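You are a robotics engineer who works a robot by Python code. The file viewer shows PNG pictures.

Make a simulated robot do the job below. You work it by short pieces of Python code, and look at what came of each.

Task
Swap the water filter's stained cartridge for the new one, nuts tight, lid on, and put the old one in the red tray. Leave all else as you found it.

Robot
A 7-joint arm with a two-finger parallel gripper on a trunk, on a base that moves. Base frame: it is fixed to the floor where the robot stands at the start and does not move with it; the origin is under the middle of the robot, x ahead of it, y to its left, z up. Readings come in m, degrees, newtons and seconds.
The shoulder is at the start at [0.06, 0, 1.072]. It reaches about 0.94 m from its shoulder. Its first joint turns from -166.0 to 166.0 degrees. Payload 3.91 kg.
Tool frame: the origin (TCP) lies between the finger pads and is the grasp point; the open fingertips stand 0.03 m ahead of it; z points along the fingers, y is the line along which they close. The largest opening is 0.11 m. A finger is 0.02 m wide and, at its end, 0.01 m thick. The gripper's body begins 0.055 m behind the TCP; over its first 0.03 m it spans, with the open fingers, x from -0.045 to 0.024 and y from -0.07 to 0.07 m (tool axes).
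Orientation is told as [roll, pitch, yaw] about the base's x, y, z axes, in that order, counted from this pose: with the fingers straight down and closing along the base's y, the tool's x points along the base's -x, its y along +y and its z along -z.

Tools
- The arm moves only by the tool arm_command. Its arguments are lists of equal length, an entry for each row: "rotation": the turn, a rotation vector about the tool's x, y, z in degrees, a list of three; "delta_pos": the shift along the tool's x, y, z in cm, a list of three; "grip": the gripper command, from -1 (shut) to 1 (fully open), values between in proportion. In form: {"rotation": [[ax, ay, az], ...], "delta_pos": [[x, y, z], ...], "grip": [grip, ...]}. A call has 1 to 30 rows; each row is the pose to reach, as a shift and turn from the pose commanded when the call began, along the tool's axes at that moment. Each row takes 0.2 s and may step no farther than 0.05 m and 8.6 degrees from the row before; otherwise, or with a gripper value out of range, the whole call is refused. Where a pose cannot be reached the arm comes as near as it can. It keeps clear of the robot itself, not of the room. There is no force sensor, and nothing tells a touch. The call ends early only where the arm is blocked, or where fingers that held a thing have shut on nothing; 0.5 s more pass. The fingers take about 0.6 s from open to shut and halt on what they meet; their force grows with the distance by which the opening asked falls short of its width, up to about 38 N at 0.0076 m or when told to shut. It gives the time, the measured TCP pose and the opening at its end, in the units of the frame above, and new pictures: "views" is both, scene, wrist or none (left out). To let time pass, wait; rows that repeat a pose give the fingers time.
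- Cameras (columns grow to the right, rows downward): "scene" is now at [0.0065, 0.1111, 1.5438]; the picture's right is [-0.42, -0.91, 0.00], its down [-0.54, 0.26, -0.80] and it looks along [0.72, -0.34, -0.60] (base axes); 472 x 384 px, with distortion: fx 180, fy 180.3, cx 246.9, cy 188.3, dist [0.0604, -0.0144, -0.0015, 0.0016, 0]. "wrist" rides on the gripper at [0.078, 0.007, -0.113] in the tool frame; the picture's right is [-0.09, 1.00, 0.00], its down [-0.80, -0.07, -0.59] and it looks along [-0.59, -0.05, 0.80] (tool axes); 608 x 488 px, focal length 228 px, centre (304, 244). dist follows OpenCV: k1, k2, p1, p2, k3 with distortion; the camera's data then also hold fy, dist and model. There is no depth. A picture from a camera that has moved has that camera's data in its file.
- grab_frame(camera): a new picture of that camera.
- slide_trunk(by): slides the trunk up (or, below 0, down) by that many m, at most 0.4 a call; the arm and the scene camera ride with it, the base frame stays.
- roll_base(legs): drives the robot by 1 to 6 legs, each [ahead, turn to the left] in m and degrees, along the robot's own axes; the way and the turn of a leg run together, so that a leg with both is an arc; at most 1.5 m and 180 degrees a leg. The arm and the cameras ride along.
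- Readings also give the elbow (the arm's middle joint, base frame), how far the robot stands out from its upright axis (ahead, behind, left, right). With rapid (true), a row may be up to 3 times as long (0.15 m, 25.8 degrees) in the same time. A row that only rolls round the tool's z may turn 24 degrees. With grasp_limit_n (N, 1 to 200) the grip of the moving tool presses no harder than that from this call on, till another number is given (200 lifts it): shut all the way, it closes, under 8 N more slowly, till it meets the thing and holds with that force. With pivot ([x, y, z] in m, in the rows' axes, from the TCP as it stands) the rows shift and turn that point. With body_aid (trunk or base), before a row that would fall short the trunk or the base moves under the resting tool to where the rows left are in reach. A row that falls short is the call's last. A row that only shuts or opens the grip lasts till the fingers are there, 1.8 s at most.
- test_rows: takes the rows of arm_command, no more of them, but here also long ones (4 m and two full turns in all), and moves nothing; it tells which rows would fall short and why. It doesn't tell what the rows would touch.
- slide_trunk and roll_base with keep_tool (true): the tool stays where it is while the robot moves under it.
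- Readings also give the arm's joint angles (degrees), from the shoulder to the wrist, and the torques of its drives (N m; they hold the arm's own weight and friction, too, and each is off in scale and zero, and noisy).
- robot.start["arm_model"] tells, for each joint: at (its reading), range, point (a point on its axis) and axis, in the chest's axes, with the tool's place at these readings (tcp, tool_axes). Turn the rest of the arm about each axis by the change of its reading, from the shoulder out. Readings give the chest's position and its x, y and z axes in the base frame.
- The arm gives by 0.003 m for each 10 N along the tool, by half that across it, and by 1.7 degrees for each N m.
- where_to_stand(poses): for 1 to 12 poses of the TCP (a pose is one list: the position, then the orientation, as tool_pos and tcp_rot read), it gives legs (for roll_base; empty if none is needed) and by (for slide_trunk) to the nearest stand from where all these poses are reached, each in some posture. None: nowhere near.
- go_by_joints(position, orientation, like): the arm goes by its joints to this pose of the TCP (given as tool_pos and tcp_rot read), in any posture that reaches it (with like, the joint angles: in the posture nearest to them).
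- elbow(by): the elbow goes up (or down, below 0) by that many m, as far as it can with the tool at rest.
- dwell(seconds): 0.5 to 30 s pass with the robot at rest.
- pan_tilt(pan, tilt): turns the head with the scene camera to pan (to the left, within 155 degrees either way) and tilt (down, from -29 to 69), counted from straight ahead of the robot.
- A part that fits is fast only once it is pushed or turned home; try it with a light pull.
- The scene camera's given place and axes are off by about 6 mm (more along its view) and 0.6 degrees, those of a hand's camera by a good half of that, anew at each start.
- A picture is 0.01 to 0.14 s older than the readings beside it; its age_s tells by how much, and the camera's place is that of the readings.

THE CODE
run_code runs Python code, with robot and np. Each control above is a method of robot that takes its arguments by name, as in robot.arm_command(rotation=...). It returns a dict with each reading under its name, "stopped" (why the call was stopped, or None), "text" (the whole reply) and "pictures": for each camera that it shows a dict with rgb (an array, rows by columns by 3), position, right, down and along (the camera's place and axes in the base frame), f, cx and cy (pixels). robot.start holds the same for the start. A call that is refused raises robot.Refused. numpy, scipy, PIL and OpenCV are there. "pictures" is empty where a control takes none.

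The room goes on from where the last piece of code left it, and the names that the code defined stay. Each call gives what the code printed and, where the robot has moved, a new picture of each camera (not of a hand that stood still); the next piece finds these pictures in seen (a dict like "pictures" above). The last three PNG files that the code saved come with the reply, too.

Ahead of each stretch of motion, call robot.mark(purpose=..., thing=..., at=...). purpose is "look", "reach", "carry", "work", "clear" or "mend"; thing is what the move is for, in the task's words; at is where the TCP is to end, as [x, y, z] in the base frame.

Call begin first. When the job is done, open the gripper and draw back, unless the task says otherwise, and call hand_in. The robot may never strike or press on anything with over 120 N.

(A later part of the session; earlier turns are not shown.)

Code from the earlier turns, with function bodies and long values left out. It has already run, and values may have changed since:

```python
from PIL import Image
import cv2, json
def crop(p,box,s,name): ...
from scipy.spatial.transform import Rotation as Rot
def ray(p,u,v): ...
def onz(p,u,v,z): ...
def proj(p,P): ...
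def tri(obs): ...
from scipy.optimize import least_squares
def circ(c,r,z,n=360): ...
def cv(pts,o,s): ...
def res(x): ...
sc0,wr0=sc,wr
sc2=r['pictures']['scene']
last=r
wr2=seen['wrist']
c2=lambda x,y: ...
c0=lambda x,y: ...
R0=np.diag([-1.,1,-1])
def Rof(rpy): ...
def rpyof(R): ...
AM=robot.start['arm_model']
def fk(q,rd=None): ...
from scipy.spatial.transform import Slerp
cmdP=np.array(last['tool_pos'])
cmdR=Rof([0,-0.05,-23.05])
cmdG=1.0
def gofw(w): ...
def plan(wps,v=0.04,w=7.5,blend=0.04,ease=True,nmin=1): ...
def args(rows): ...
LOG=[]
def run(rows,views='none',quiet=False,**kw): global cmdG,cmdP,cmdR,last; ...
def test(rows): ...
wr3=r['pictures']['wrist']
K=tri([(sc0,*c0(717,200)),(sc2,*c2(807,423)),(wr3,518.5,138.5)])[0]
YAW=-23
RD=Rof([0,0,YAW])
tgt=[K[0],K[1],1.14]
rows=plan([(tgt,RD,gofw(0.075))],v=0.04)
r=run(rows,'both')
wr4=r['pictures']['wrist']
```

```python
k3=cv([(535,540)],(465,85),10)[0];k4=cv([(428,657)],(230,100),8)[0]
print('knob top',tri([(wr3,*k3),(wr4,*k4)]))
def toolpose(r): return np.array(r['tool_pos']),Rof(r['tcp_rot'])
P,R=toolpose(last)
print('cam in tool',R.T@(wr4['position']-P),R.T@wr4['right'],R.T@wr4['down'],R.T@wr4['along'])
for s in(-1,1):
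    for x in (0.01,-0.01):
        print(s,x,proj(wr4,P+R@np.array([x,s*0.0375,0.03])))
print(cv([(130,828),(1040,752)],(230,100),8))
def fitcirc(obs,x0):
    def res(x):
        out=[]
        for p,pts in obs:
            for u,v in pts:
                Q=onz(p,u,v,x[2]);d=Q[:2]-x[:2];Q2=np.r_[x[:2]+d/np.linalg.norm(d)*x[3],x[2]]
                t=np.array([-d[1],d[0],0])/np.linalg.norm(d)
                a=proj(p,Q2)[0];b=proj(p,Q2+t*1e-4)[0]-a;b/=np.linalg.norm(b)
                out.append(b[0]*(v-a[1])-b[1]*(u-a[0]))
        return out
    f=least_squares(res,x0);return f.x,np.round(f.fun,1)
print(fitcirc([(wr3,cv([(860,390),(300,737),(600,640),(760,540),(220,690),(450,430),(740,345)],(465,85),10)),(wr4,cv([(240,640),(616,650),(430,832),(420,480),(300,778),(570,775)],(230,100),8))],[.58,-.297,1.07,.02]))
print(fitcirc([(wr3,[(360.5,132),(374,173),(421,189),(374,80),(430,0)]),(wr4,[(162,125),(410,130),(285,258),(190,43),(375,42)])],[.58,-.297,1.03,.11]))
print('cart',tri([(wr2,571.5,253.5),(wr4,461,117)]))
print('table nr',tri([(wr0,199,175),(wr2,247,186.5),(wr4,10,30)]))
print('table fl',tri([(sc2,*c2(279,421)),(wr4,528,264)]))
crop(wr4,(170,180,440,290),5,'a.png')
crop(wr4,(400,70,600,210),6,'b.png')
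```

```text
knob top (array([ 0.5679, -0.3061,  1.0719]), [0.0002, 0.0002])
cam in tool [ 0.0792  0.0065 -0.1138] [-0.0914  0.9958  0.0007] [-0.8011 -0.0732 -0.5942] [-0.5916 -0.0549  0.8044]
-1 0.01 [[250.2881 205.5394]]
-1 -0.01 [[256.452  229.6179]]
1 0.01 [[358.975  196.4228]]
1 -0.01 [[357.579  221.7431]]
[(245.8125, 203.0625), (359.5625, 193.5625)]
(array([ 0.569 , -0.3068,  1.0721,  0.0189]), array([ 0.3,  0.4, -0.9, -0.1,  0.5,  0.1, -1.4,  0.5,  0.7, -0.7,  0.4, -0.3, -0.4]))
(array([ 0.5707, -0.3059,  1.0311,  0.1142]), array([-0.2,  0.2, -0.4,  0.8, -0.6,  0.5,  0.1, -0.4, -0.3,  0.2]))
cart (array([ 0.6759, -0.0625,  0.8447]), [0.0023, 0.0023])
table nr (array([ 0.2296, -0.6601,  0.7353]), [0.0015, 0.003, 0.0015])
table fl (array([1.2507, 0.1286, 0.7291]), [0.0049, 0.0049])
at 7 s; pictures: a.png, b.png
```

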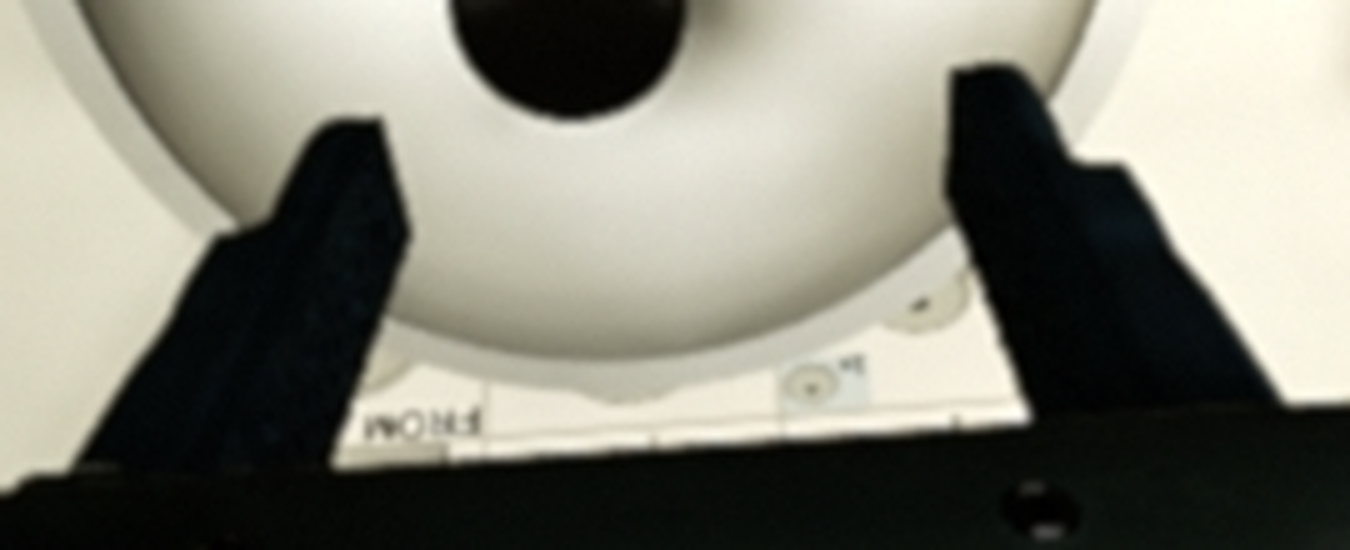

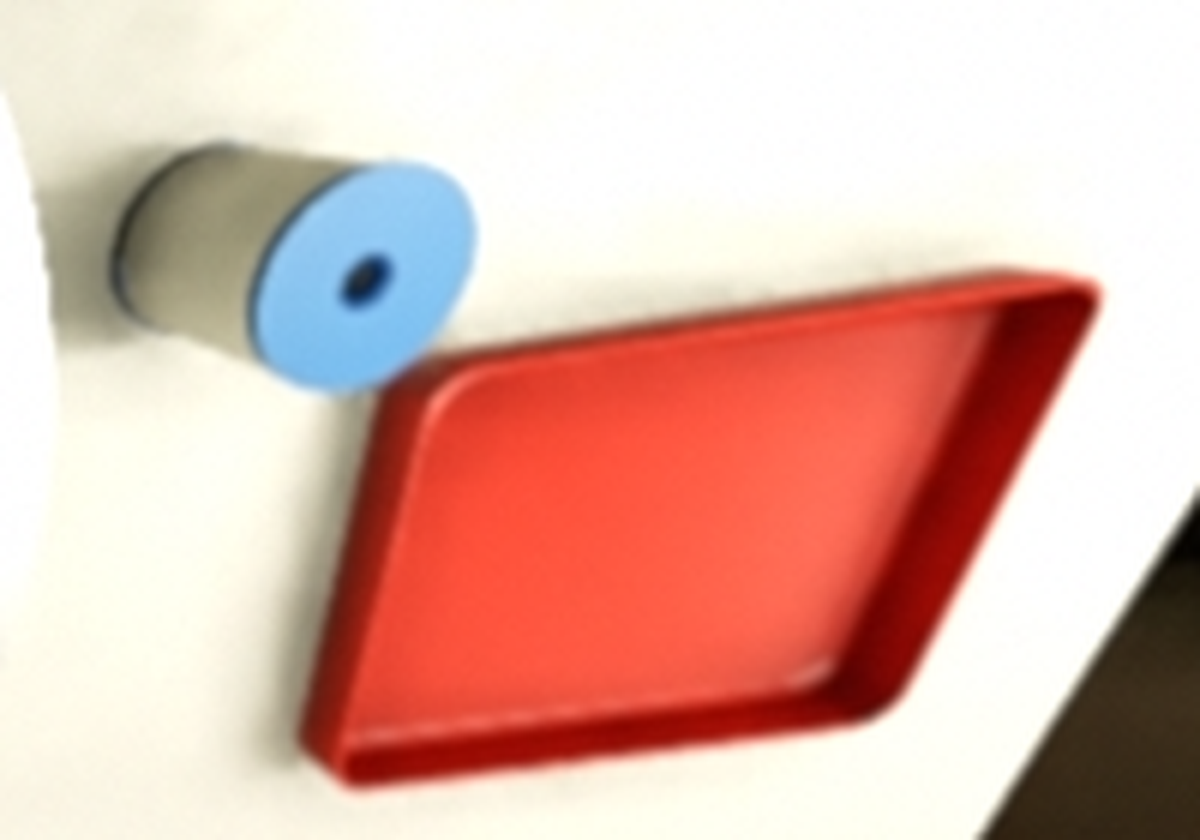

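```python
CAL=np.zeros(6)
def fx(p,c=None):
    c=CAL if c is None else c
    M=np.stack([p['right'],p['down'],p['along']],1);M2=M@Rot.from_rotvec(c[3:],degrees=True).as_matrix()
    q=dict(p);q['position']=np.array(p['position'])+M@c[:3];q['right'],q['down'],q['along']=M2.T
    return q
def intool(p,r):
    P,R=toolpose(r);q=dict(p);q['position']=R.T@(p['position']-P)
    for k in('right','down','along'):q[k]=R.T@p[k]
    return q
for p,r in[(wr0,robot.start),(wr3,LOG[0][2]),(wr4,LOG[1][2])]:
    q=intool(p,r);print(q['position'],q['along'],q['right'])
WT=intool(wr4,LOG[1][2]);WT['position']=np.array([0.0783,0.0068,-0.1133])
fing=[]
for w,pts in[(0.11,cv([(258,626),(297,741),(1088,562),(1071,680)],(170,80),5)),(0.0749,[(245.8,203.1),(251.7,226.5),(359.6,193.6),(358.5,218)])]:
    for (s,x),uv in zip([(-1,1),(-1,-1),(1,1),(1,-1)],pts): fing.append((s,x,w,uv))
tracks=[[(wr3,k3),(wr4,k4)],[(wr2,(570.8,253.3)),(wr4,(460.7,116.4))],[(wr0,(199,175)),(wr2,(247,186.5)),(wr4,(10,30))]]
def res(x):
    c=x[:6];out=list(c[:3]/0.003)+list(c[3:]/0.3)+[x[6]/0.001,(x[7]-0.01)/0.001,(x[8]-0.03)/0.001]
    for s,xx,w,uv in fing: out+=list((proj(fx(WT,c),[xx*x[7],s*(w/2+x[6]),x[8]])[0]-uv)/0.5)
    for i,t in enumerate(tracks):
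        for p,uv in t: out+=list((proj(fx(p,c),x[9+3*i:12+3*i])[0]-uv)/1.2)
    return out
x0=np.r_[np.zeros(7),0.01,0.03,np.concatenate([tri([(p,*uv) for p,uv in t])[0] for t in tracks])]
f=least_squares(res,x0,x_scale='jac');print(f.x,np.round(f.fun,1));CAL=f.x[:6].copy()
kn=fitcirc([(fx(wr3),cv([(860,390),(300,737),(600,640),(760,540),(220,690),(450,430),(740,345)],(465,85),10)),(fx(wr4),cv([(240,640),(616,650),(430,832),(420,480),(300,778),(570,775)],(230,100),8))],[.58,-.297,1.07,.02])[0];print(kn)
lidrim=fitcirc([(fx(wr3),[(360.5,132),(374,173),(421,189),(374,80),(430,0)]),(fx(wr4),[(162,125),(410,130),(285,258),(190,43),(375,42)])],[.58,-.297,1.03,.11])[0];print(lidrim)
def overlay(p,box,s,curves,name,gain=1.0,gam=1.0):
    rgb=np.clip(255*(np.asarray(p['rgb'])/255.*gain)**gam,0,255).astype(np.uint8)
    im=Image.fromarray(rgb).crop(box);im=np.array(im.resize((int(im.width*s),int(im.height*s)),Image.BICUBIC))
    cols=[(255,0,0),(0,200,0),(0,120,255),(255,0,255),(255,160,0),(0,220,220)]
    for i,c in enumerate(curves):
        uv=(proj(p,c)-np.array(box[:2])+.5)*s-.5
        if len(uv)==1: cv2.drawMarker(im,tuple(np.round(uv[0]).astype(int).tolist()),cols[i%6],cv2.MARKER_CROSS,14,1)
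        else: cv2.polylines(im,[np.round(uv).astype(np.int32)],True,cols[i%6],1,cv2.LINE_AA)
    Image.fromarray(im).save(name)
overlay(fx(wr3),(465,85,565,175),10,[circ(kn,kn[3],kn[2]),circ(kn,kn[3],kn[2]-0.012),circ(kn,0.012,kn[2]-0.024)],'a.png',gam=0.5)
```

```text
[ 0.0784  0.0068 -0.1135] [-0.5911 -0.0545  0.8048] [-0.0884  0.9961  0.0027]
[ 0.0767  0.0074 -0.1143] [-0.5939 -0.0505  0.8029] [-0.0884  0.9961 -0.0027]
[ 0.0792  0.0065 -0.1138] [-0.5916 -0.0549  0.8044] [-0.0914  0.9958  0.0007]
[ 0.0014  0.0014  0.0018 -0.0578 -0.1742 -0.0691  0.0013  0.0093  0.0297  0.5703 -0.3065  1.0725  0.678  -0.0652  0.843   0.2319 -0.6615  0.7362] [ 0.5  0.5  0.6 -0.2 -0.6 -0.2  1.3 -0.7 -0.3 -0.4  1.  -0.5  0.4 -0.8 -1.2 -0.4  0.7  0.3  0.2  0.8 -0.7  0.8  0.1  0.2 -0.3  0.1 -0.3 -0.1  0.4
 -0.8  0.7  0.6 -0.5  0.1 -0.3 -0.5  1.1  0.4 -0.6]
[ 0.5713 -0.3071  1.0727  0.0188]
[ 0.573  -0.3065  1.032   0.1136]
at 7 s; pictures: a.png
```

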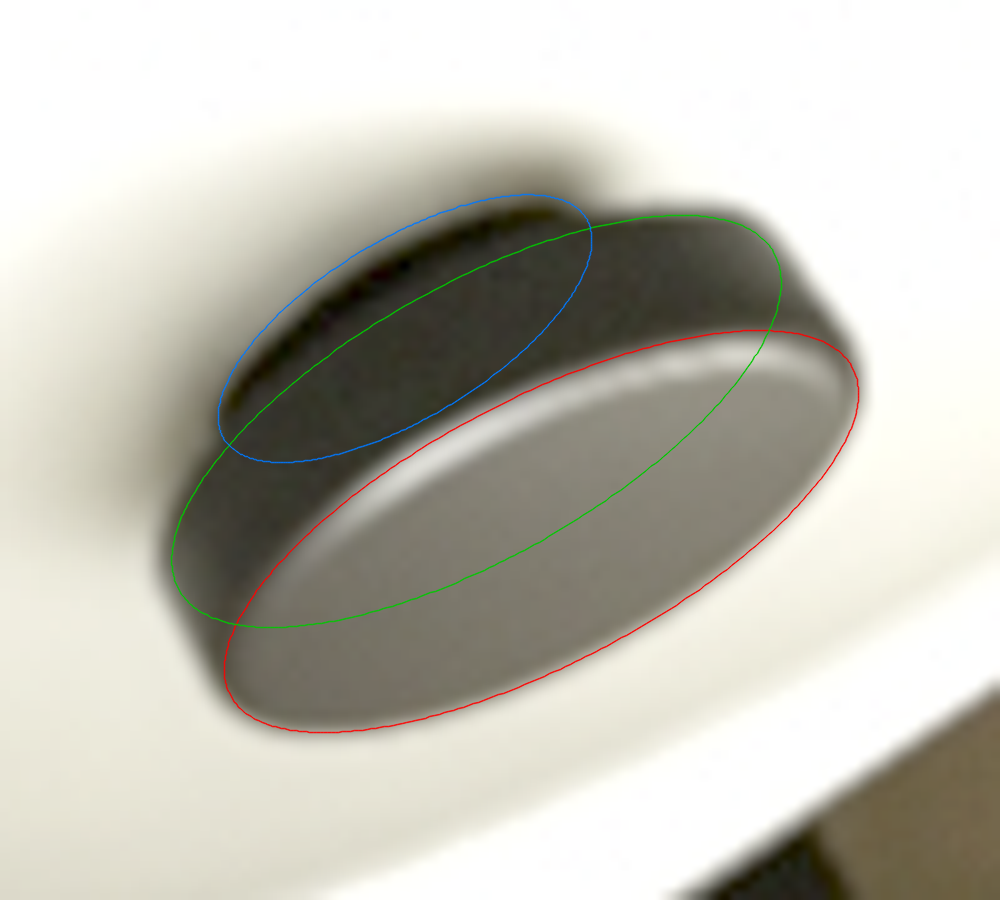

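```python
tgt=[0.5718,-0.3075,1.0845]
robot.mark(purpose="reach",thing="water filter lid",at=tgt)
rows=plan([([0.5718,-0.3075,1.11],RD,gofw(0.062)),(tgt,RD,gofw(0.058))],v=0.02,blend=0.015)
r=run(rows,'both');wr5=r['pictures']['wrist'];sc5=r['pictures']['scene']
for c,_,l in LOG: print(c,np.array(l['tool_pos'])-c,fk(l['joint angles'],l)[0]-c)
overlay(fx(wr5),(220,160,400,290),7,[circ(kn,kn[3],kn[2]),circ(kn,kn[3],kn[2]-0.012),circ(r['tool_pos'],kn[3],kn[2])],'a.png',gam=0.5)
```

```text
t 8.5 stop None pos [0.5742, -0.3078, 1.085] rot [0.0, 0.0, -23.0] w 0.0568 err mm [ 2.4 -0.3  0.5] deg [0. 0. 0.]
   q [7.7, 6.9, -7.3, 115.5, 1.0, 57.8, -15.5] tau [0.01, -12.41, 0.25, -7.94, 0.15, 0.09, -0.3] chest z 1.0719
[ 0.52 -0.47  1.15] [ 0.001   0.0001 -0.0015] [0.003  0.0013 0.0004]
[ 0.5834 -0.297   1.14  ] [ 0.0011  0.0025 -0.001 ] [0.0015 0.003  0.0005]
[ 0.5718 -0.3075  1.0845] [ 0.0024 -0.0003  0.0005] [ 0.0018  0.0011 -0.0002]
at 9 s; pictures: scene, wrist, a.png
```

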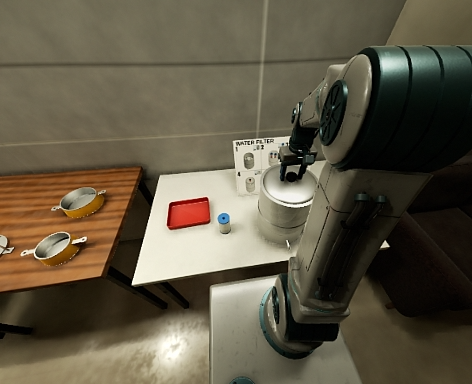

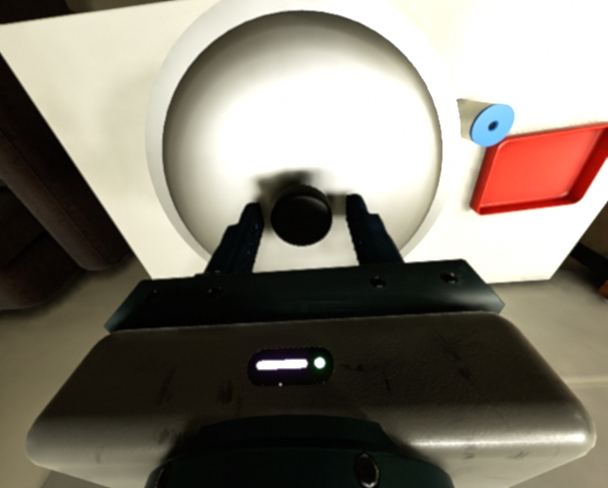

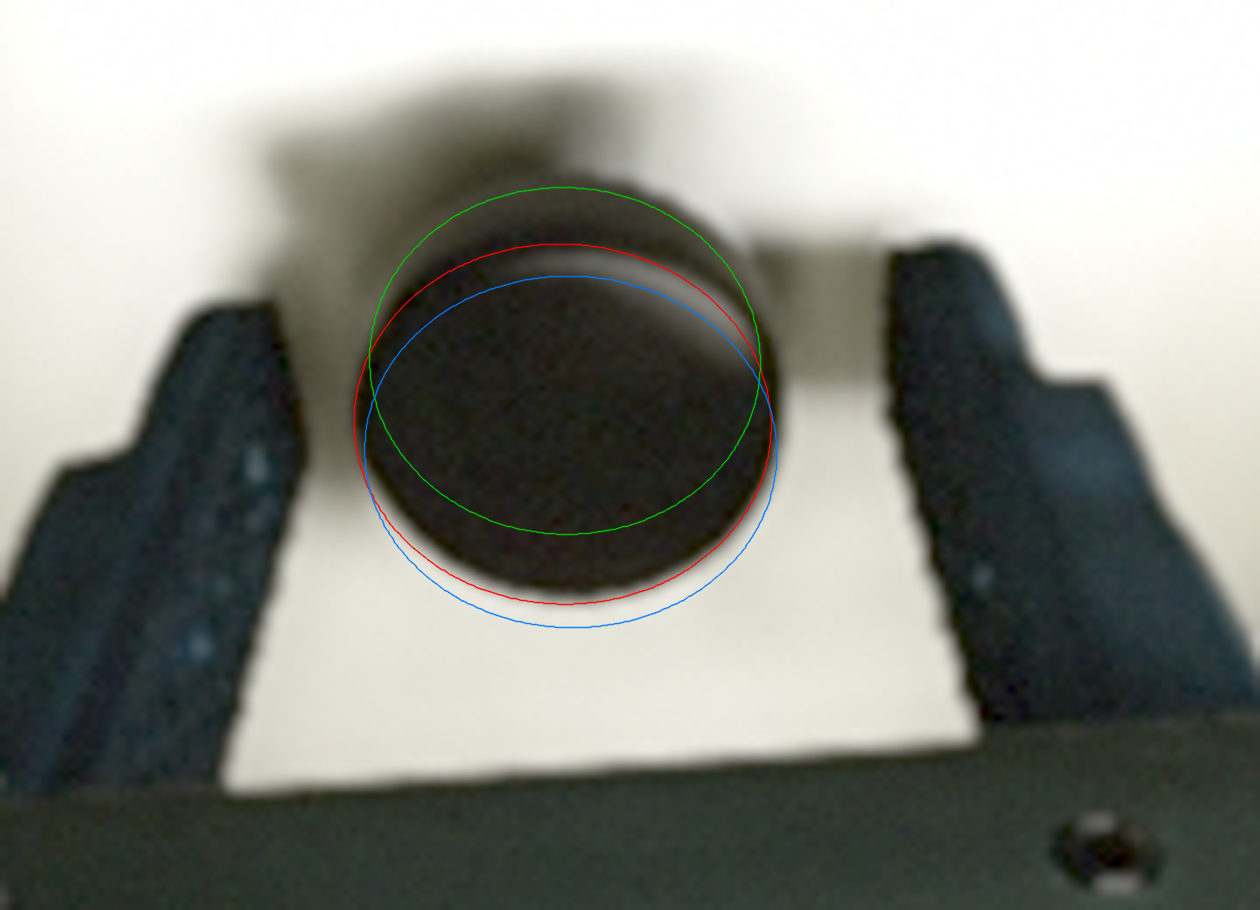

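```python
cmdP=cmdP+np.array([0.0018,0.0011,0])
LIDP=np.array([0.5712,-0.3060,1.0845])
rows=[(LIDP,RD,gofw(0.045)),(LIDP,RD,-1.0)]
r=run(rows,'wrist');wr6=r['pictures']['wrist']
if 0.03<r['width']<0.045:
    tgt=LIDP+[0,0,0.06]
    robot.mark(purpose="carry",thing="water filter lid",at=[0.465,-0.57,0.80])
    r=run(plan([(tgt,RD,None)],v=0.015),'both');wr7=r['pictures']['wrist'];sc7=r['pictures']['scene']
    crop(sc7,(240,120,340,220),10,'a.png')
```

```text
t 9.5 stop None pos [0.5708, -0.3061, 1.084] rot [-0.1, 0.1, -23.0] w 0.0389 err mm [-0.4 -0.1 -0.5] deg [-0.1  0.1  0. ]
   q [7.8, 6.5, -7.3, 115.9, 0.9, 57.7, -15.6] tau [0.02, -11.91, 0.09, -7.88, 0.17, 0.04, -0.21] chest z 1.0719
t 11.0 stop None pos [0.571, -0.3051, 1.1447] rot [-0.1, 0.1, -23.0] w 0.0389 err mm [-0.2  0.9  0.2] deg [-0.1  0.1  0. ]
   q [7.6, 3.1, -7.3, 109.6, 0.3, 67.4, -15.1] tau [-0.27, -11.78, 0.14, -9.12, 0.21, -0.06, -0.28] chest z 1.0719
at 11 s; pictures: scene, wrist, a.png
```

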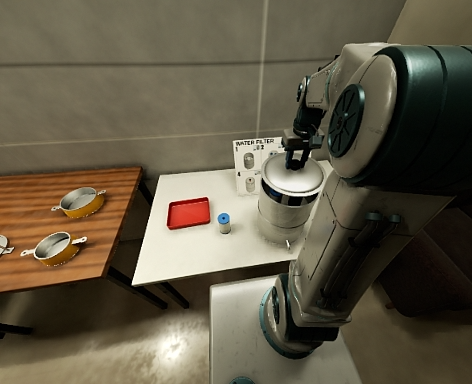

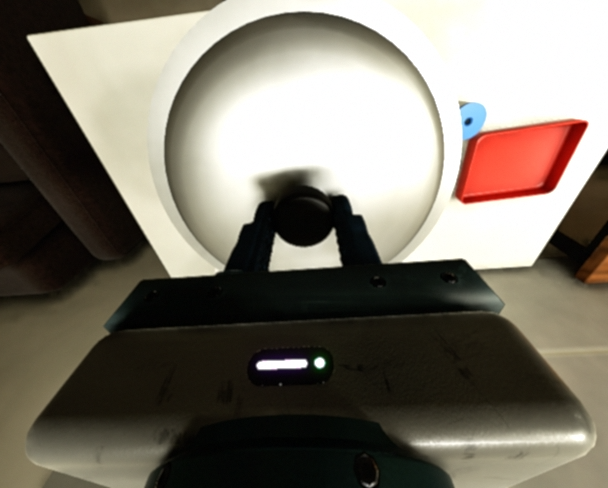

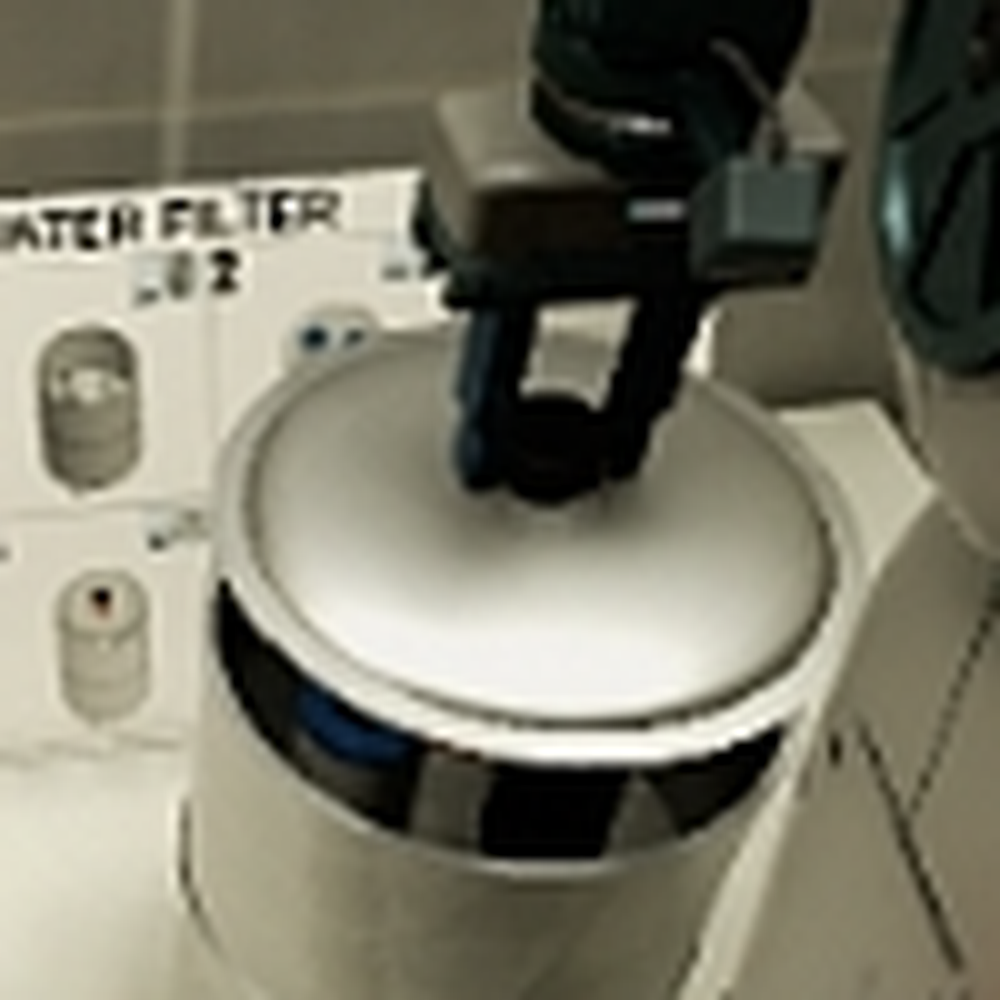

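```python
LX=[0.465,-0.570]
rows=plan([(LX+[1.1445],RD,None),(LX+[0.825],RD,None)],v=0.042,blend=0.06)
test(rows)
print(min(np.hypot(p[0]-0.572,p[1]+0.307) for p,_,_ in rows if p[2]<1.11))
r=run(rows,'both');wr8=r['pictures']['wrist'];sc8=r['pictures']['scene']
crop(sc8,(240,140,400,260),8,'a.png')
```

```text
every row is in reach
0.28391182109575847
t 14.8 stop None pos [0.4653, -0.57, 0.8251] rot [0.0, 0.1, -23.0] w 0.0389 err mm [0.3 0.  0.1] deg [0.  0.1 0. ]
   q [36.7, 49.5, -11.1, 95.4, 14.1, 36.5, -55.4] tau [0.05, -24.87, -1.49, -6.33, 0.15, 0.1, -0.27] chest z 1.0719
at 15 s; pictures: scene, wrist, a.png
```

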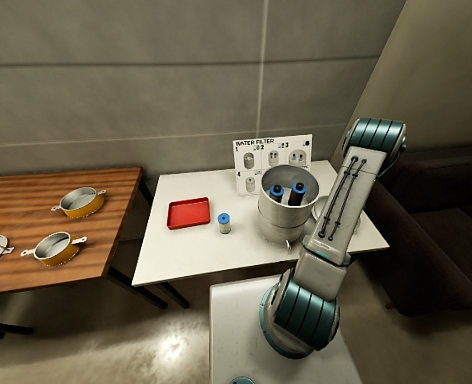

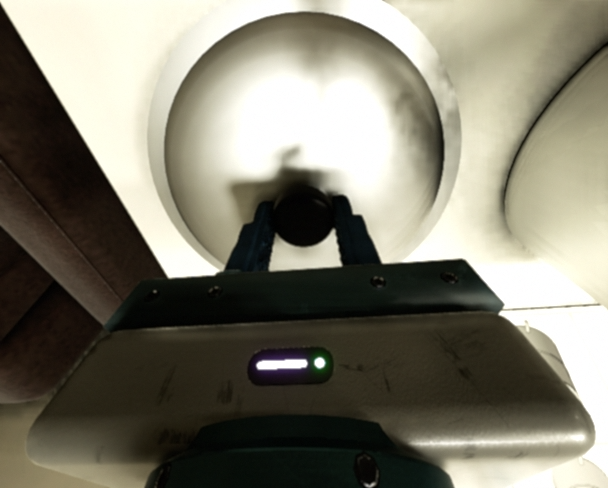

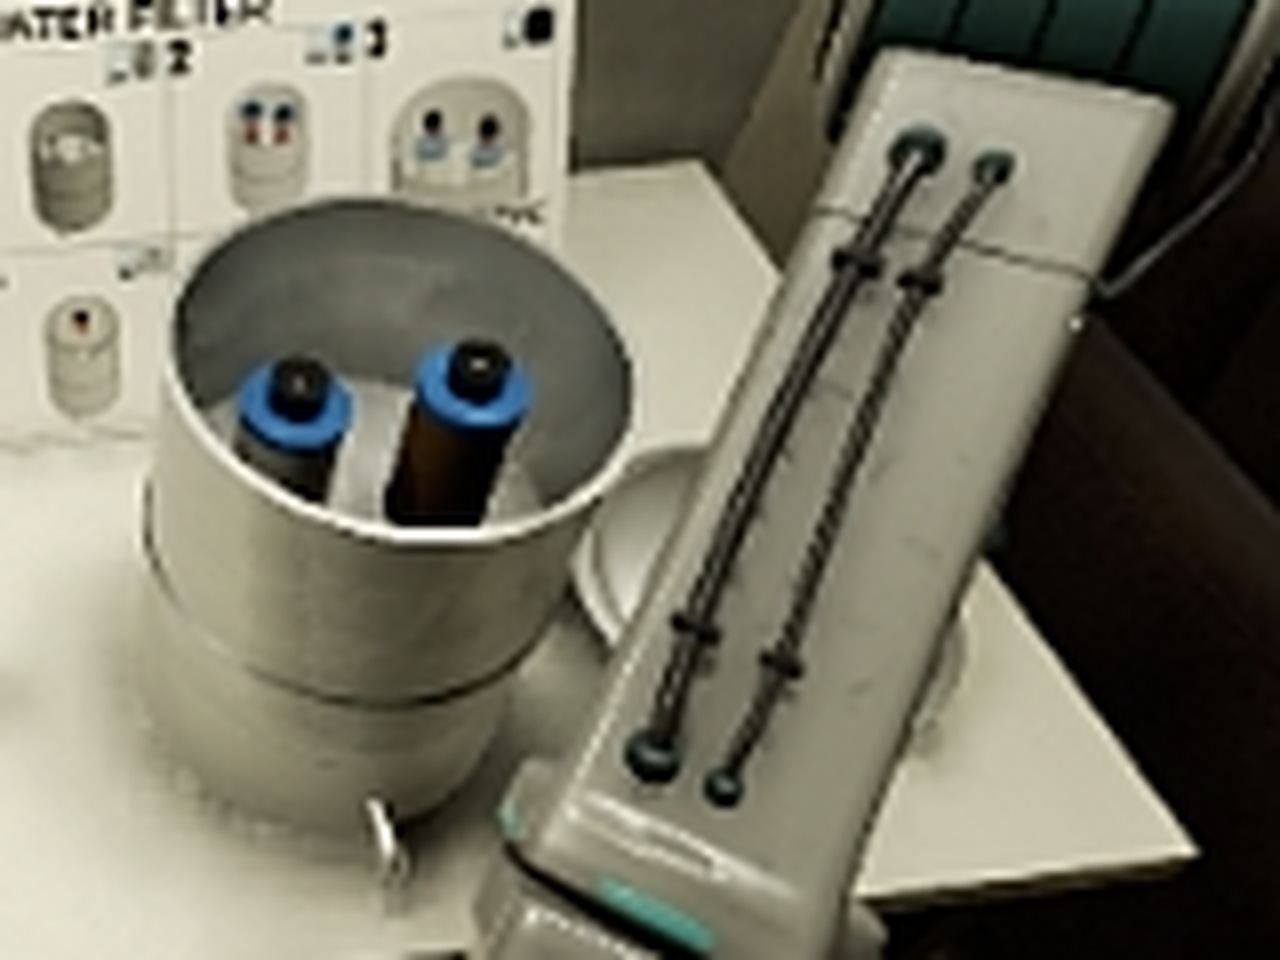

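```python
def jac(q,rd=None):
    p0,R_,_=fk(q,rd);J=np.zeros((6,7))
    for i in range(7):
        q2=np.array(q,float);q2[i]+=0.01;p,R,_=fk(q2,rd)
        J[:3,i]=(p-p0)/np.radians(0.01);J[3:,i]=Rot.from_matrix(R@R_.T).as_rotvec()/np.radians(0.01)
    return J
def force(r,ref):
    J=jac(r['joint angles'],r);dt=np.array(r['joint torques'])-np.array(ref['joint torques'])
    s=np.array([.4,.8,.4,.4,.1,.1,.08])
    return -np.linalg.lstsq(J[:3].T/s[:,None],dt/s,rcond=None)[0]
e1=np.array([0.922,-0.388,0]);e2=np.array([0.388,0.922,0])
for z in(0.73,0.735,0.74):
    print(z,[round(onz(fx(p),*uv,z)@e2,4) for p,uv in[(wr8,(17,0)),(wr8,(167,276)),(wr7,(27,35)),(wr7,(169,276)),(wr4,(10,30))]])
ref=last
r=run(plan([(LX+[0.799],RD,None)],v=0.008),'wrist');print(force(r,ref))
```

```text
0.73 [np.float64(-0.5163), np.float64(-0.5304), np.float64(-0.5245), np.float64(-0.5348), np.float64(-0.5271)]
0.735 [np.float64(-0.5119), np.float64(-0.5258), np.float64(-0.52), np.float64(-0.5302), np.float64(-0.5224)]
0.74 [np.float64(-0.5076), np.float64(-0.5211), np.float64(-0.5156), np.float64(-0.5256), np.float64(-0.5177)]
t 15.9 stop None pos [0.466, -0.5696, 0.8022] rot [0.0, 0.1, -22.9] w 0.0389 err mm [1.  0.4 3.2] deg [0.  0.1 0.1]
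   q [36.6, 52.4, -11.4, 94.6, 15.8, 34.7, -56.8] tau [0.0, -20.65, -0.99, -4.78, 0.09, -0.18, -0.17] chest z 1.0723
[-0.2723  1.2082  8.8992]
at 16 s; pictures: scene, wrist
```

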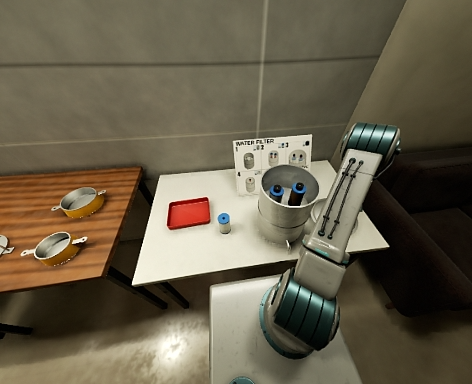

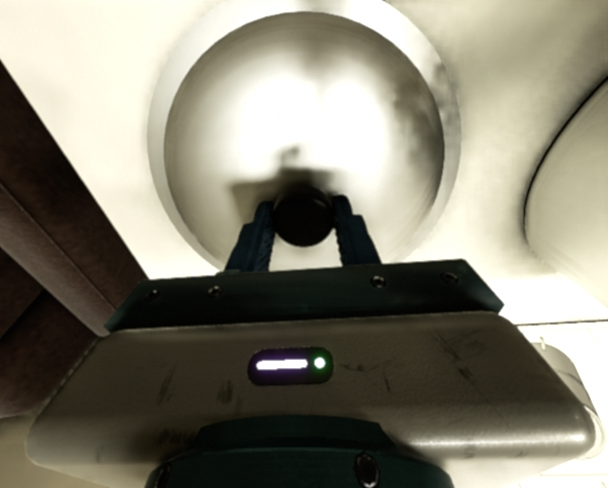

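```python
LIDT=np.array(LX+[0.8022]);wr9=r['pictures']['wrist']
robot.mark(purpose="clear",thing="water filter lid",at=LX+[0.86])
r=run([(LIDT-[0,0,0.001],RD,gofw(0.058))],'wrist');wr10=r['pictures']['wrist']
tgt=[0.54,-0.375,1.125]
robot.mark(purpose="reach",thing="nut of the stained cartridge",at=tgt)
rows=plan([(LX+[0.87],RD,None),([0.485,-0.53,1.125],Rof([0,0,-30]),None),(tgt,Rof([0,0,-55]),None)],v=0.044,blend=0.07)
r=run(rows,'both');wr11=r['pictures']['wrist'];sc11=r['pictures']['scene'];r11=r
overlay(wr11,(200,40,500,280),4,[],'a.png',gam=0.6)
```

```text
t 16.5 stop None pos [0.465, -0.5701, 0.8016] rot [0.0, 0.1, -22.9] w 0.0577 err mm [ 0.  -0.1  0.4] deg [0.  0.1 0.1]
   q [36.6, 52.5, -11.3, 94.6, 15.8, 34.6, -56.8] tau [0.61, -24.05, -1.69, -4.95, 0.19, -0.05, -0.24] chest z 1.0721
t 19.6 stop None pos [0.5398, -0.375, 1.1252] rot [-0.2, -0.1, -55.0] w 0.0577 err mm [-0.2  0.   0.2] deg [-0.2  0.1 -0. ]
   q [9.0, 7.7, -17.2, 107.6, 2.3, 65.0, 4.9] tau [0.36, -12.59, 0.07, -8.32, 0.17, 0.08, -0.28] chest z 1.0721
at 20 s; pictures: scene, wrist, a.png
```

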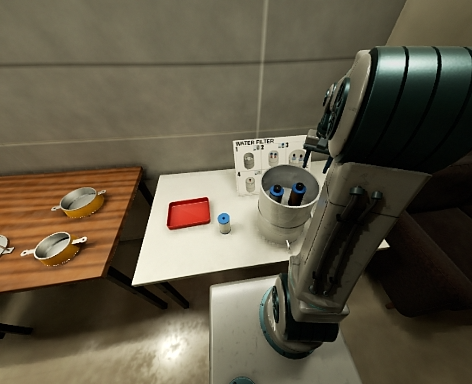

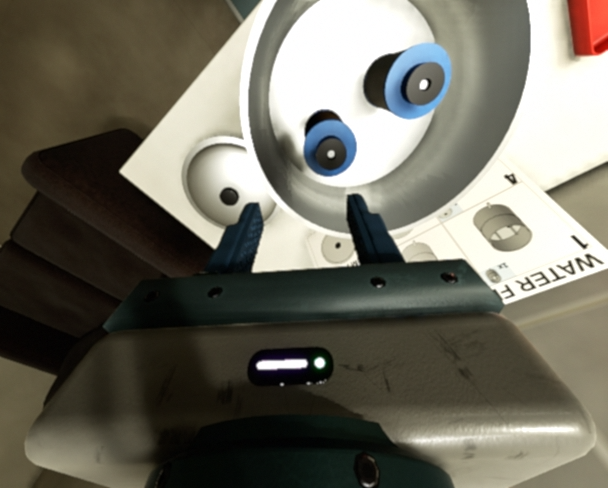

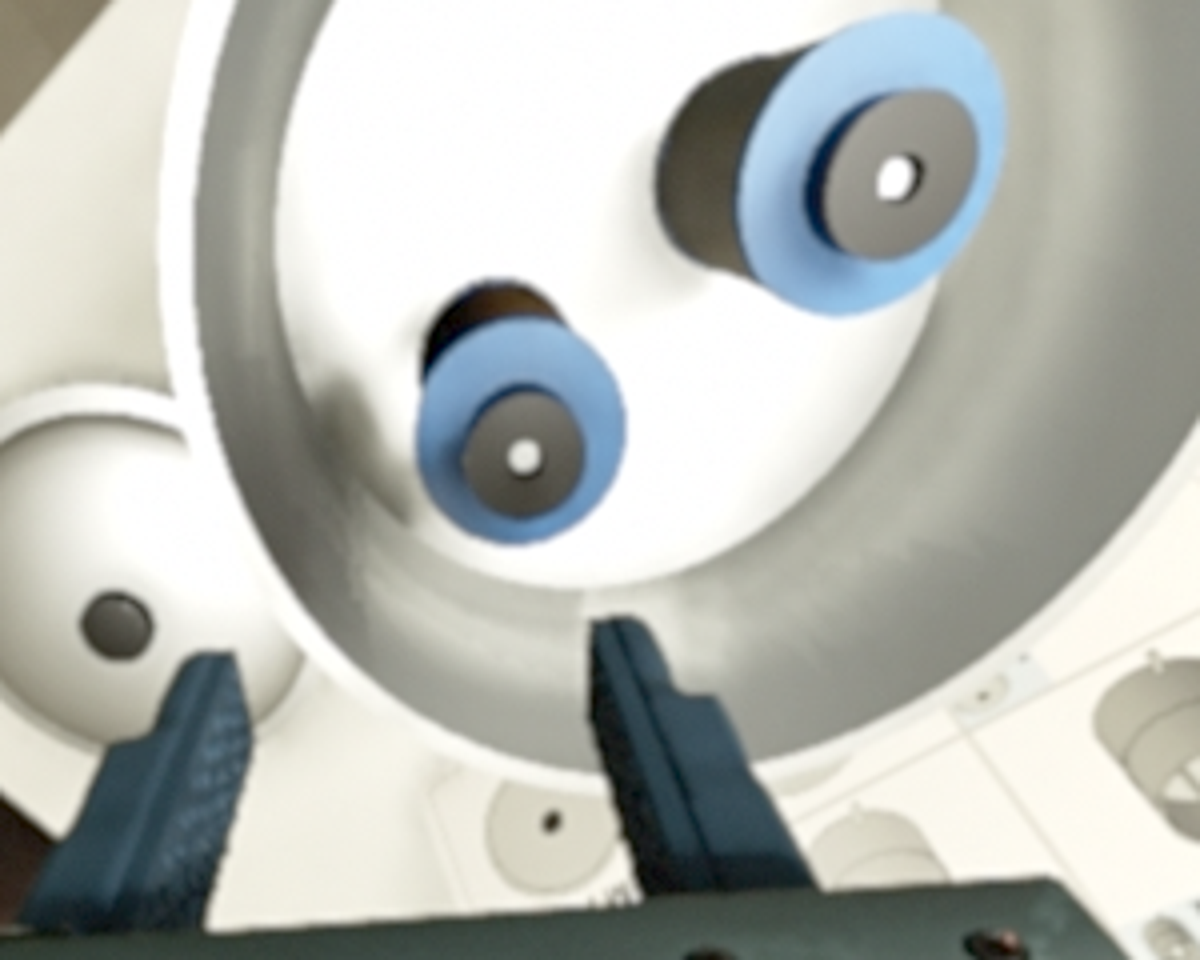

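```python
from scipy import ndimage as ndi
def bluemap(p):
    a=np.asarray(p['rgb']).astype(float);return a[...,2]-a[...,0]
def edges(img,c,r0,r1,angs,sign=-1,sig=0.6):
    """subpixel strongest radial edge"""
    out=[];rs=np.arange(r0,r1,0.1);img=ndi.gaussian_filter(img,sig)
    for a in np.radians(angs):
        v=ndi.map_coordinates(img,[c[1]+rs*np.sin(a),c[0]+rs*np.cos(a)],order=3,mode='nearest')
        k=np.argmax(sign*np.gradient(v));out.append((c[0]+rs[k]*np.cos(a),c[1]+rs[k]*np.sin(a)))
    return out
A=np.arange(0,360,15)
nc=fitcirc([(fx(wr2),edges(bluemap(wr2),(571,253.3),6,20,A)),(fx(wr4),edges(bluemap(wr4),(460.7,116.4),10,26,A)),(fx(wr5),edges(bluemap(wr5),(493,126),10,30,A))],[.678,-.065,.843,.027])
print(nc);NC=nc[0]
print('scene knob resid',proj(sc2,kn[:3]),c2(807,421),'cart',proj(sc2,NC[:3]),c2(535,592))
n1=cv([(525,455)],(200,40),4)[0];n2=cv([(900,177)],(200,40),4)[0]
off=proj(sc2,kn[:3])[0]-c2(807,421)
print(tri([(fx(wr11),*n1),(sc8,*(np.array(cv([(481,366)],(240,140),8)[0])+off))]))
print(tri([(fx(wr11),*n2),(sc8,*(np.array(cv([(298,383)],(240,140),8)[0])+off))]))
for z in (0.99,1.0,1.01):
    for c,rr in(((330,147.5),(20,34)),((417.5,80.5),(26,46))):
        Q=np.array([onz(fx(wr11),u,v,z) for u,v in edges(bluemap(wr11),c,*rr,A)])
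        f=least_squares(lambda x:np.linalg.norm(Q[:,:2]-x[:2],axis=1)-x[2],[*Q.mean(0)[:2],.027]);print(z,f.x)
overlay(fx(wr4),(405,80,495,150),12,[circ(NC,NC[3],NC[2]),circ(NC,NC[3],0.736)],'a.png')
overlay(wr11,(295,100,375,185),12,[],'b.png',gam=0.5)
```

```text
(array([ 0.68  , -0.0651,  0.8399,  0.0278]), array([ 1.4,  1.1,  0.8,  0.7,  0.6,  0.4,  0.4,  0.2,  0.1, -0.5, -1.7, -1. ,  0.2,  0.7,  0.7,  0.7,  0.8,  0.9,  1.1,  1.1,  1.5,  1.6,  1.9,
        1.8, -1. , -1. , -0.7, -0.2,  0. ,  0.2, -0.3, -0.8, -1.2, -0.9,  0.1,  0.6,  0.8,  0.8,  1. ,  0.9,  0.8,  0.5,  0.1, -0.5, -1. , -1. ,
       -1. , -1. ,  0.2,  0.4,  0.8,  1.3,  1.4,  1.4,  1.2,  0.8, -0.2, -1.2, -0.4,  0.1,  0.1,  0.1, -0. , -0.1, -0.1, -0.2, -0.7, -0.9, -1.5,
       -1. , -0.2, -0.1]))
scene knob resid [[295.7001 176.1074]] (291.375, 174.875) cart [[227.1219 218.8665]] (223.375, 217.625)
(array([ 0.5535, -0.3488,  1.0105]), [0.0002, 0.0002])
(array([ 0.5885, -0.2656,  1.0124]), [0.0002, 0.0002])
0.99 [ 0.5546 -0.3497  0.0274]
0.99 [ 0.5906 -0.2648  0.0281]
1.0 [ 0.5525 -0.348   0.0263]
1.0 [ 0.587  -0.2666  0.027 ]
1.01 [ 0.5504 -0.3463  0.0252]
1.01 [ 0.5835 -0.2683  0.0259]
at 20 s; pictures: a.png, b.png
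```

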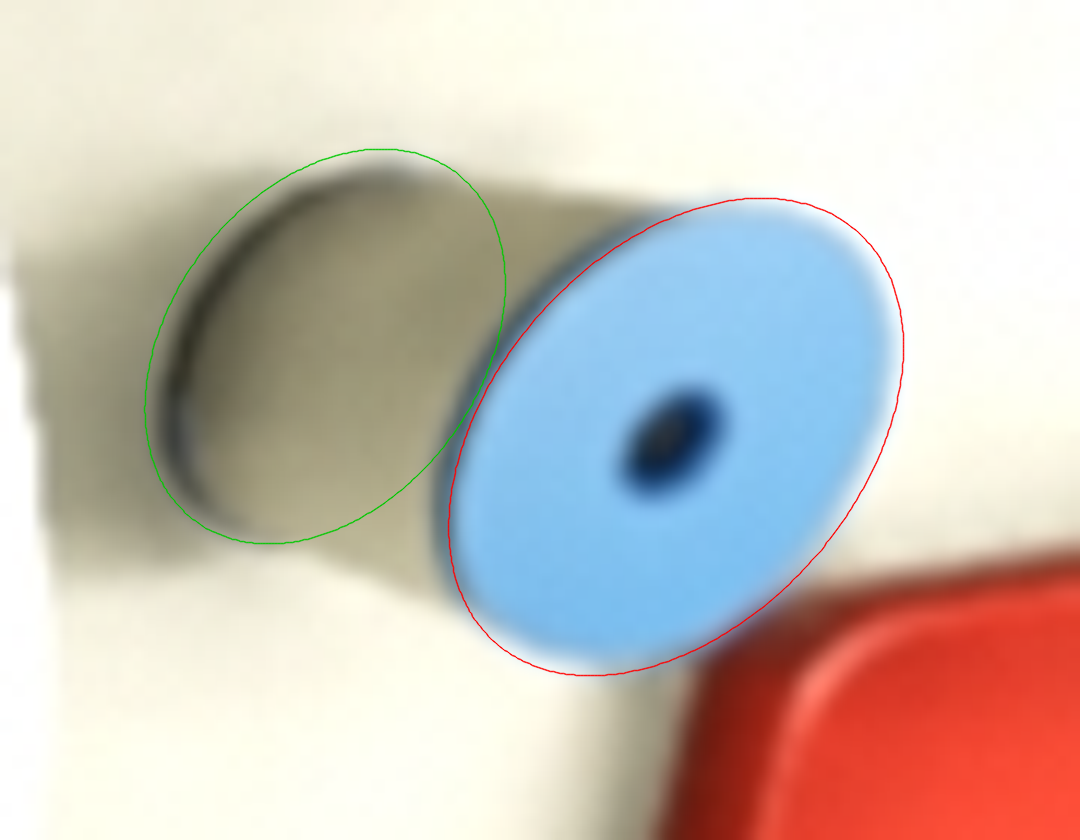

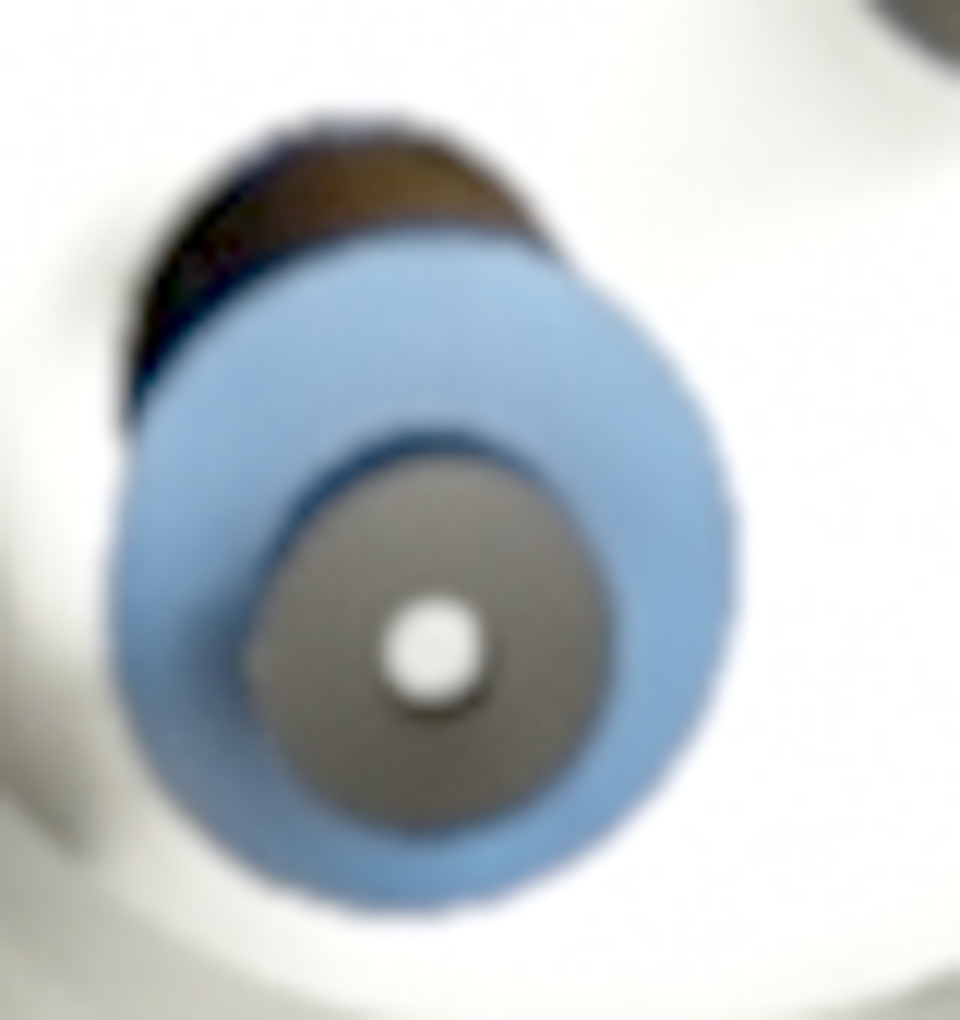

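```python
RY=lambda y:Rof([0,0,y])
tgt=[0.5535,-0.3488,1.07]
rows=plan([(tgt,RY(-205),gofw(0.05))],v=0.03,w=18)
test(rows)
robot.mark(purpose="reach",thing="nut of the stained cartridge",at=[0.5535,-0.3488,1.028])
r=run(rows,'both');wr12=r['pictures']['wrist'];sc12=r['pictures']['scene'];r12=r
overlay(wr12,(120,110,420,280),4,[],'a.png',gam=0.6)
```

```text
every row is in reach
Traceback (most recent call last):
  File "code16", line 7, in <module>
    r=run(rows,'both');wr12=r['pictures']['wrist'];sc12=r['pictures']['scene'];r12=r
  File "code6", line 35, in run
    r=robot.arm_command(**a,**kw);last=r
Refused: row 2 steps farther than a row can; nothing moved
at 20 s; pictures: scene, wrist
```

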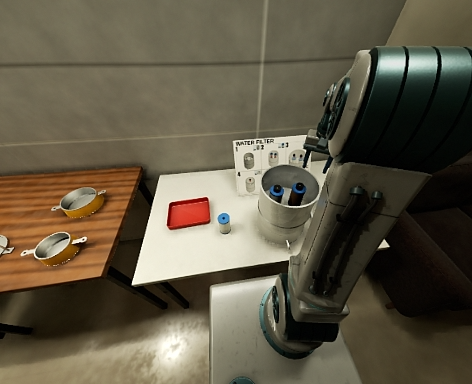

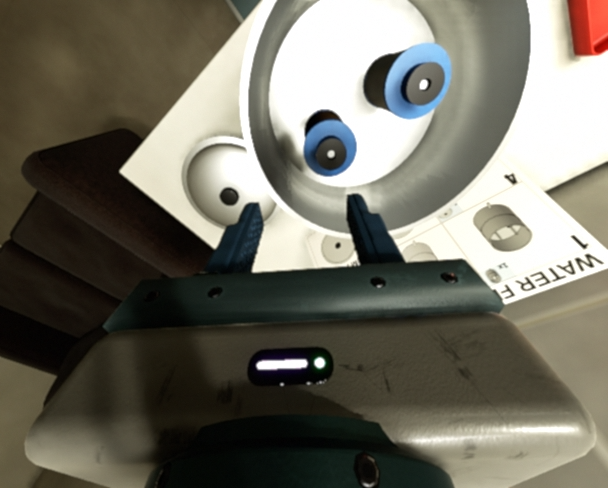

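```python
rows=plan([(tgt,RY(-205),gofw(0.05))],v=0.03,w=8.4)
r=run(rows,'both');wr12=r['pictures']['wrist'];sc12=r['pictures']['scene'];r12=r
overlay(wr12,(120,110,420,280),4,[],'a.png',gam=0.6)
```

```text
t 23.9 stop None pos [0.5522, -0.349, 1.0694] rot [-0.2, 0.2, 155.0] w 0.0518 err mm [-1.3 -0.2 -0.6] deg [ 0.1 -0.3  0. ]
   q [-6.0, 10.7, -30.1, 115.0, 6.7, 55.8, 154.5] tau [0.21, -12.09, -0.78, -8.35, 0.17, 0.04, -0.23] chest z 1.0721
at 24 s; pictures: scene, wrist, a.png
```

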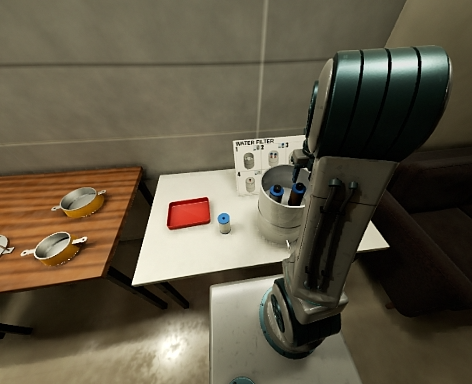

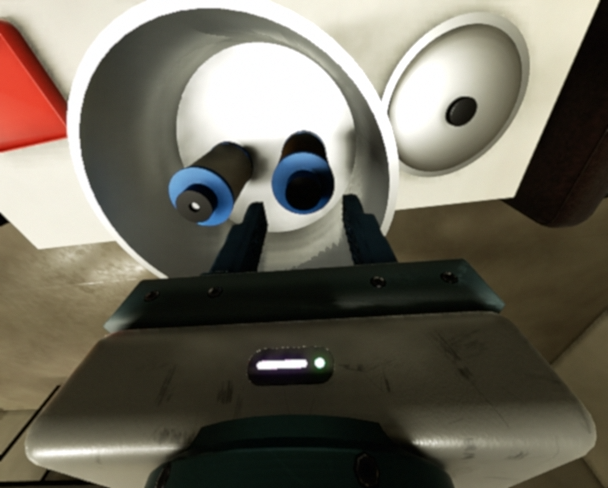

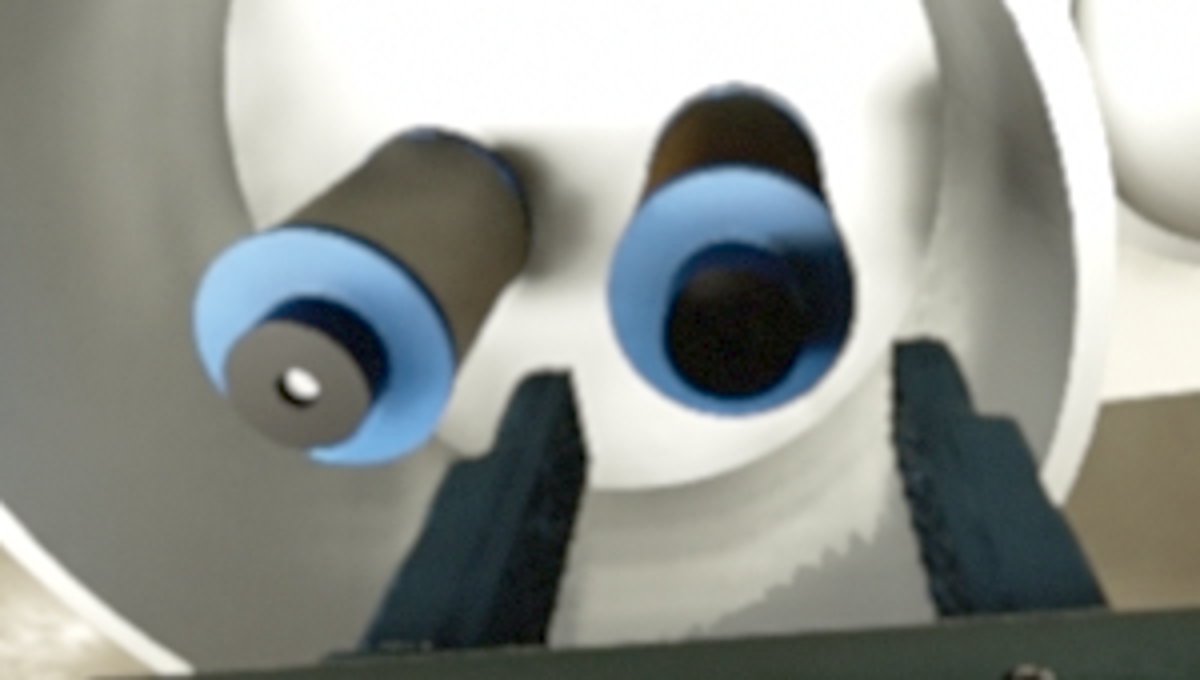

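```python
views={'wr3':(wr3,0),'wr4':(wr4,1),'wr5':(wr5,2),'wr6':(wr6,3),'wr7':(wr7,4),'wr8':(wr8,5),'wr9':(wr9,6),'wr10':(wr10,7),'wr11':(wr11,8),'wr12':(wr12,9)}
Ts=[intool(p,LOG[i][2]) for p,i in views.values()]
pm=np.mean([t['position'] for t in Ts],0);print(pm,np.std([t['position'] for t in Ts],0))
Mm=Rot.from_matrix([np.stack([t['right'],t['down'],t['along']],1) for t in Ts]).mean().as_matrix()
WT['position']=pm;WT['right'],WT['down'],WT['along']=Mm.T
def smooth(p,i,wc=0.5):
    """camera pose from a blend of command, tool reading and camera reading"""
    c,Rc,l=LOG[i];P1,R1=toolpose(l)
    R2=Rot.from_matrix(np.stack([p['right'],p['down'],p['along']],1)@Mm.T).as_matrix();P2=p['position']-R2@pm
    w=[wc+1e-9,(1-wc)/2,(1-wc)/2]
    P=w[0]*c+w[1]*P1+w[2]*P2;R=Rot.from_matrix([Rc,R1,R2]).mean(w).as_matrix()
    q=dict(p);q['position']=P+R@pm;q['right'],q['down'],q['along']=(R@Mm).T;q['P']=P;q['R']=R
    return q
S={k:smooth(p,i,0.5 if i>2 and i!=6 else 0) for k,(p,i) in views.items()}
def tiles(items,name,h=14,s=10,gam=0.6,cols=4):
    ims=[]
    for p,uv in items:
        rgb=np.clip(255*(np.asarray(p['rgb'])/255.)**gam,0,255).astype(np.uint8)
        M=np.array([[s,0,h*s-uv[0]*s],[0,s,h*s-uv[1]*s]],float)
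        im=cv2.warpAffine(rgb,M,(2*h*s,2*h*s),flags=cv2.INTER_CUBIC);cv2.drawMarker(im,(h*s,h*s),(255,0,0),cv2.MARKER_CROSS,20,1);ims.append(im)
    while len(ims)%cols: ims.append(0*ims[0])
    Image.fromarray(np.vstack([np.hstack(ims[i:i+cols]) for i in range(0,len(ims),cols)])).save(name)
items=[(wr11,(330.9,153.4)),(wr12,(302.4,192.9)),(wr11,(424.6,83.9)),(wr12,(194.1,206.1)),(wr11,(228.9,196.6)),(wr12,(462.5,112)),(wr11,(119,172)),(wr12,(515,197)),(wr4,(10,30)),(wr7,(27,35)),(wr5,(493,125.5)),(wr7,(468,121))]
tiles(items,'a.png',h=20,s=8)
```

```text
[ 0.0787  0.0068 -0.1132] [0.0008 0.0008 0.0006]
at 24 s; pictures: a.png
```

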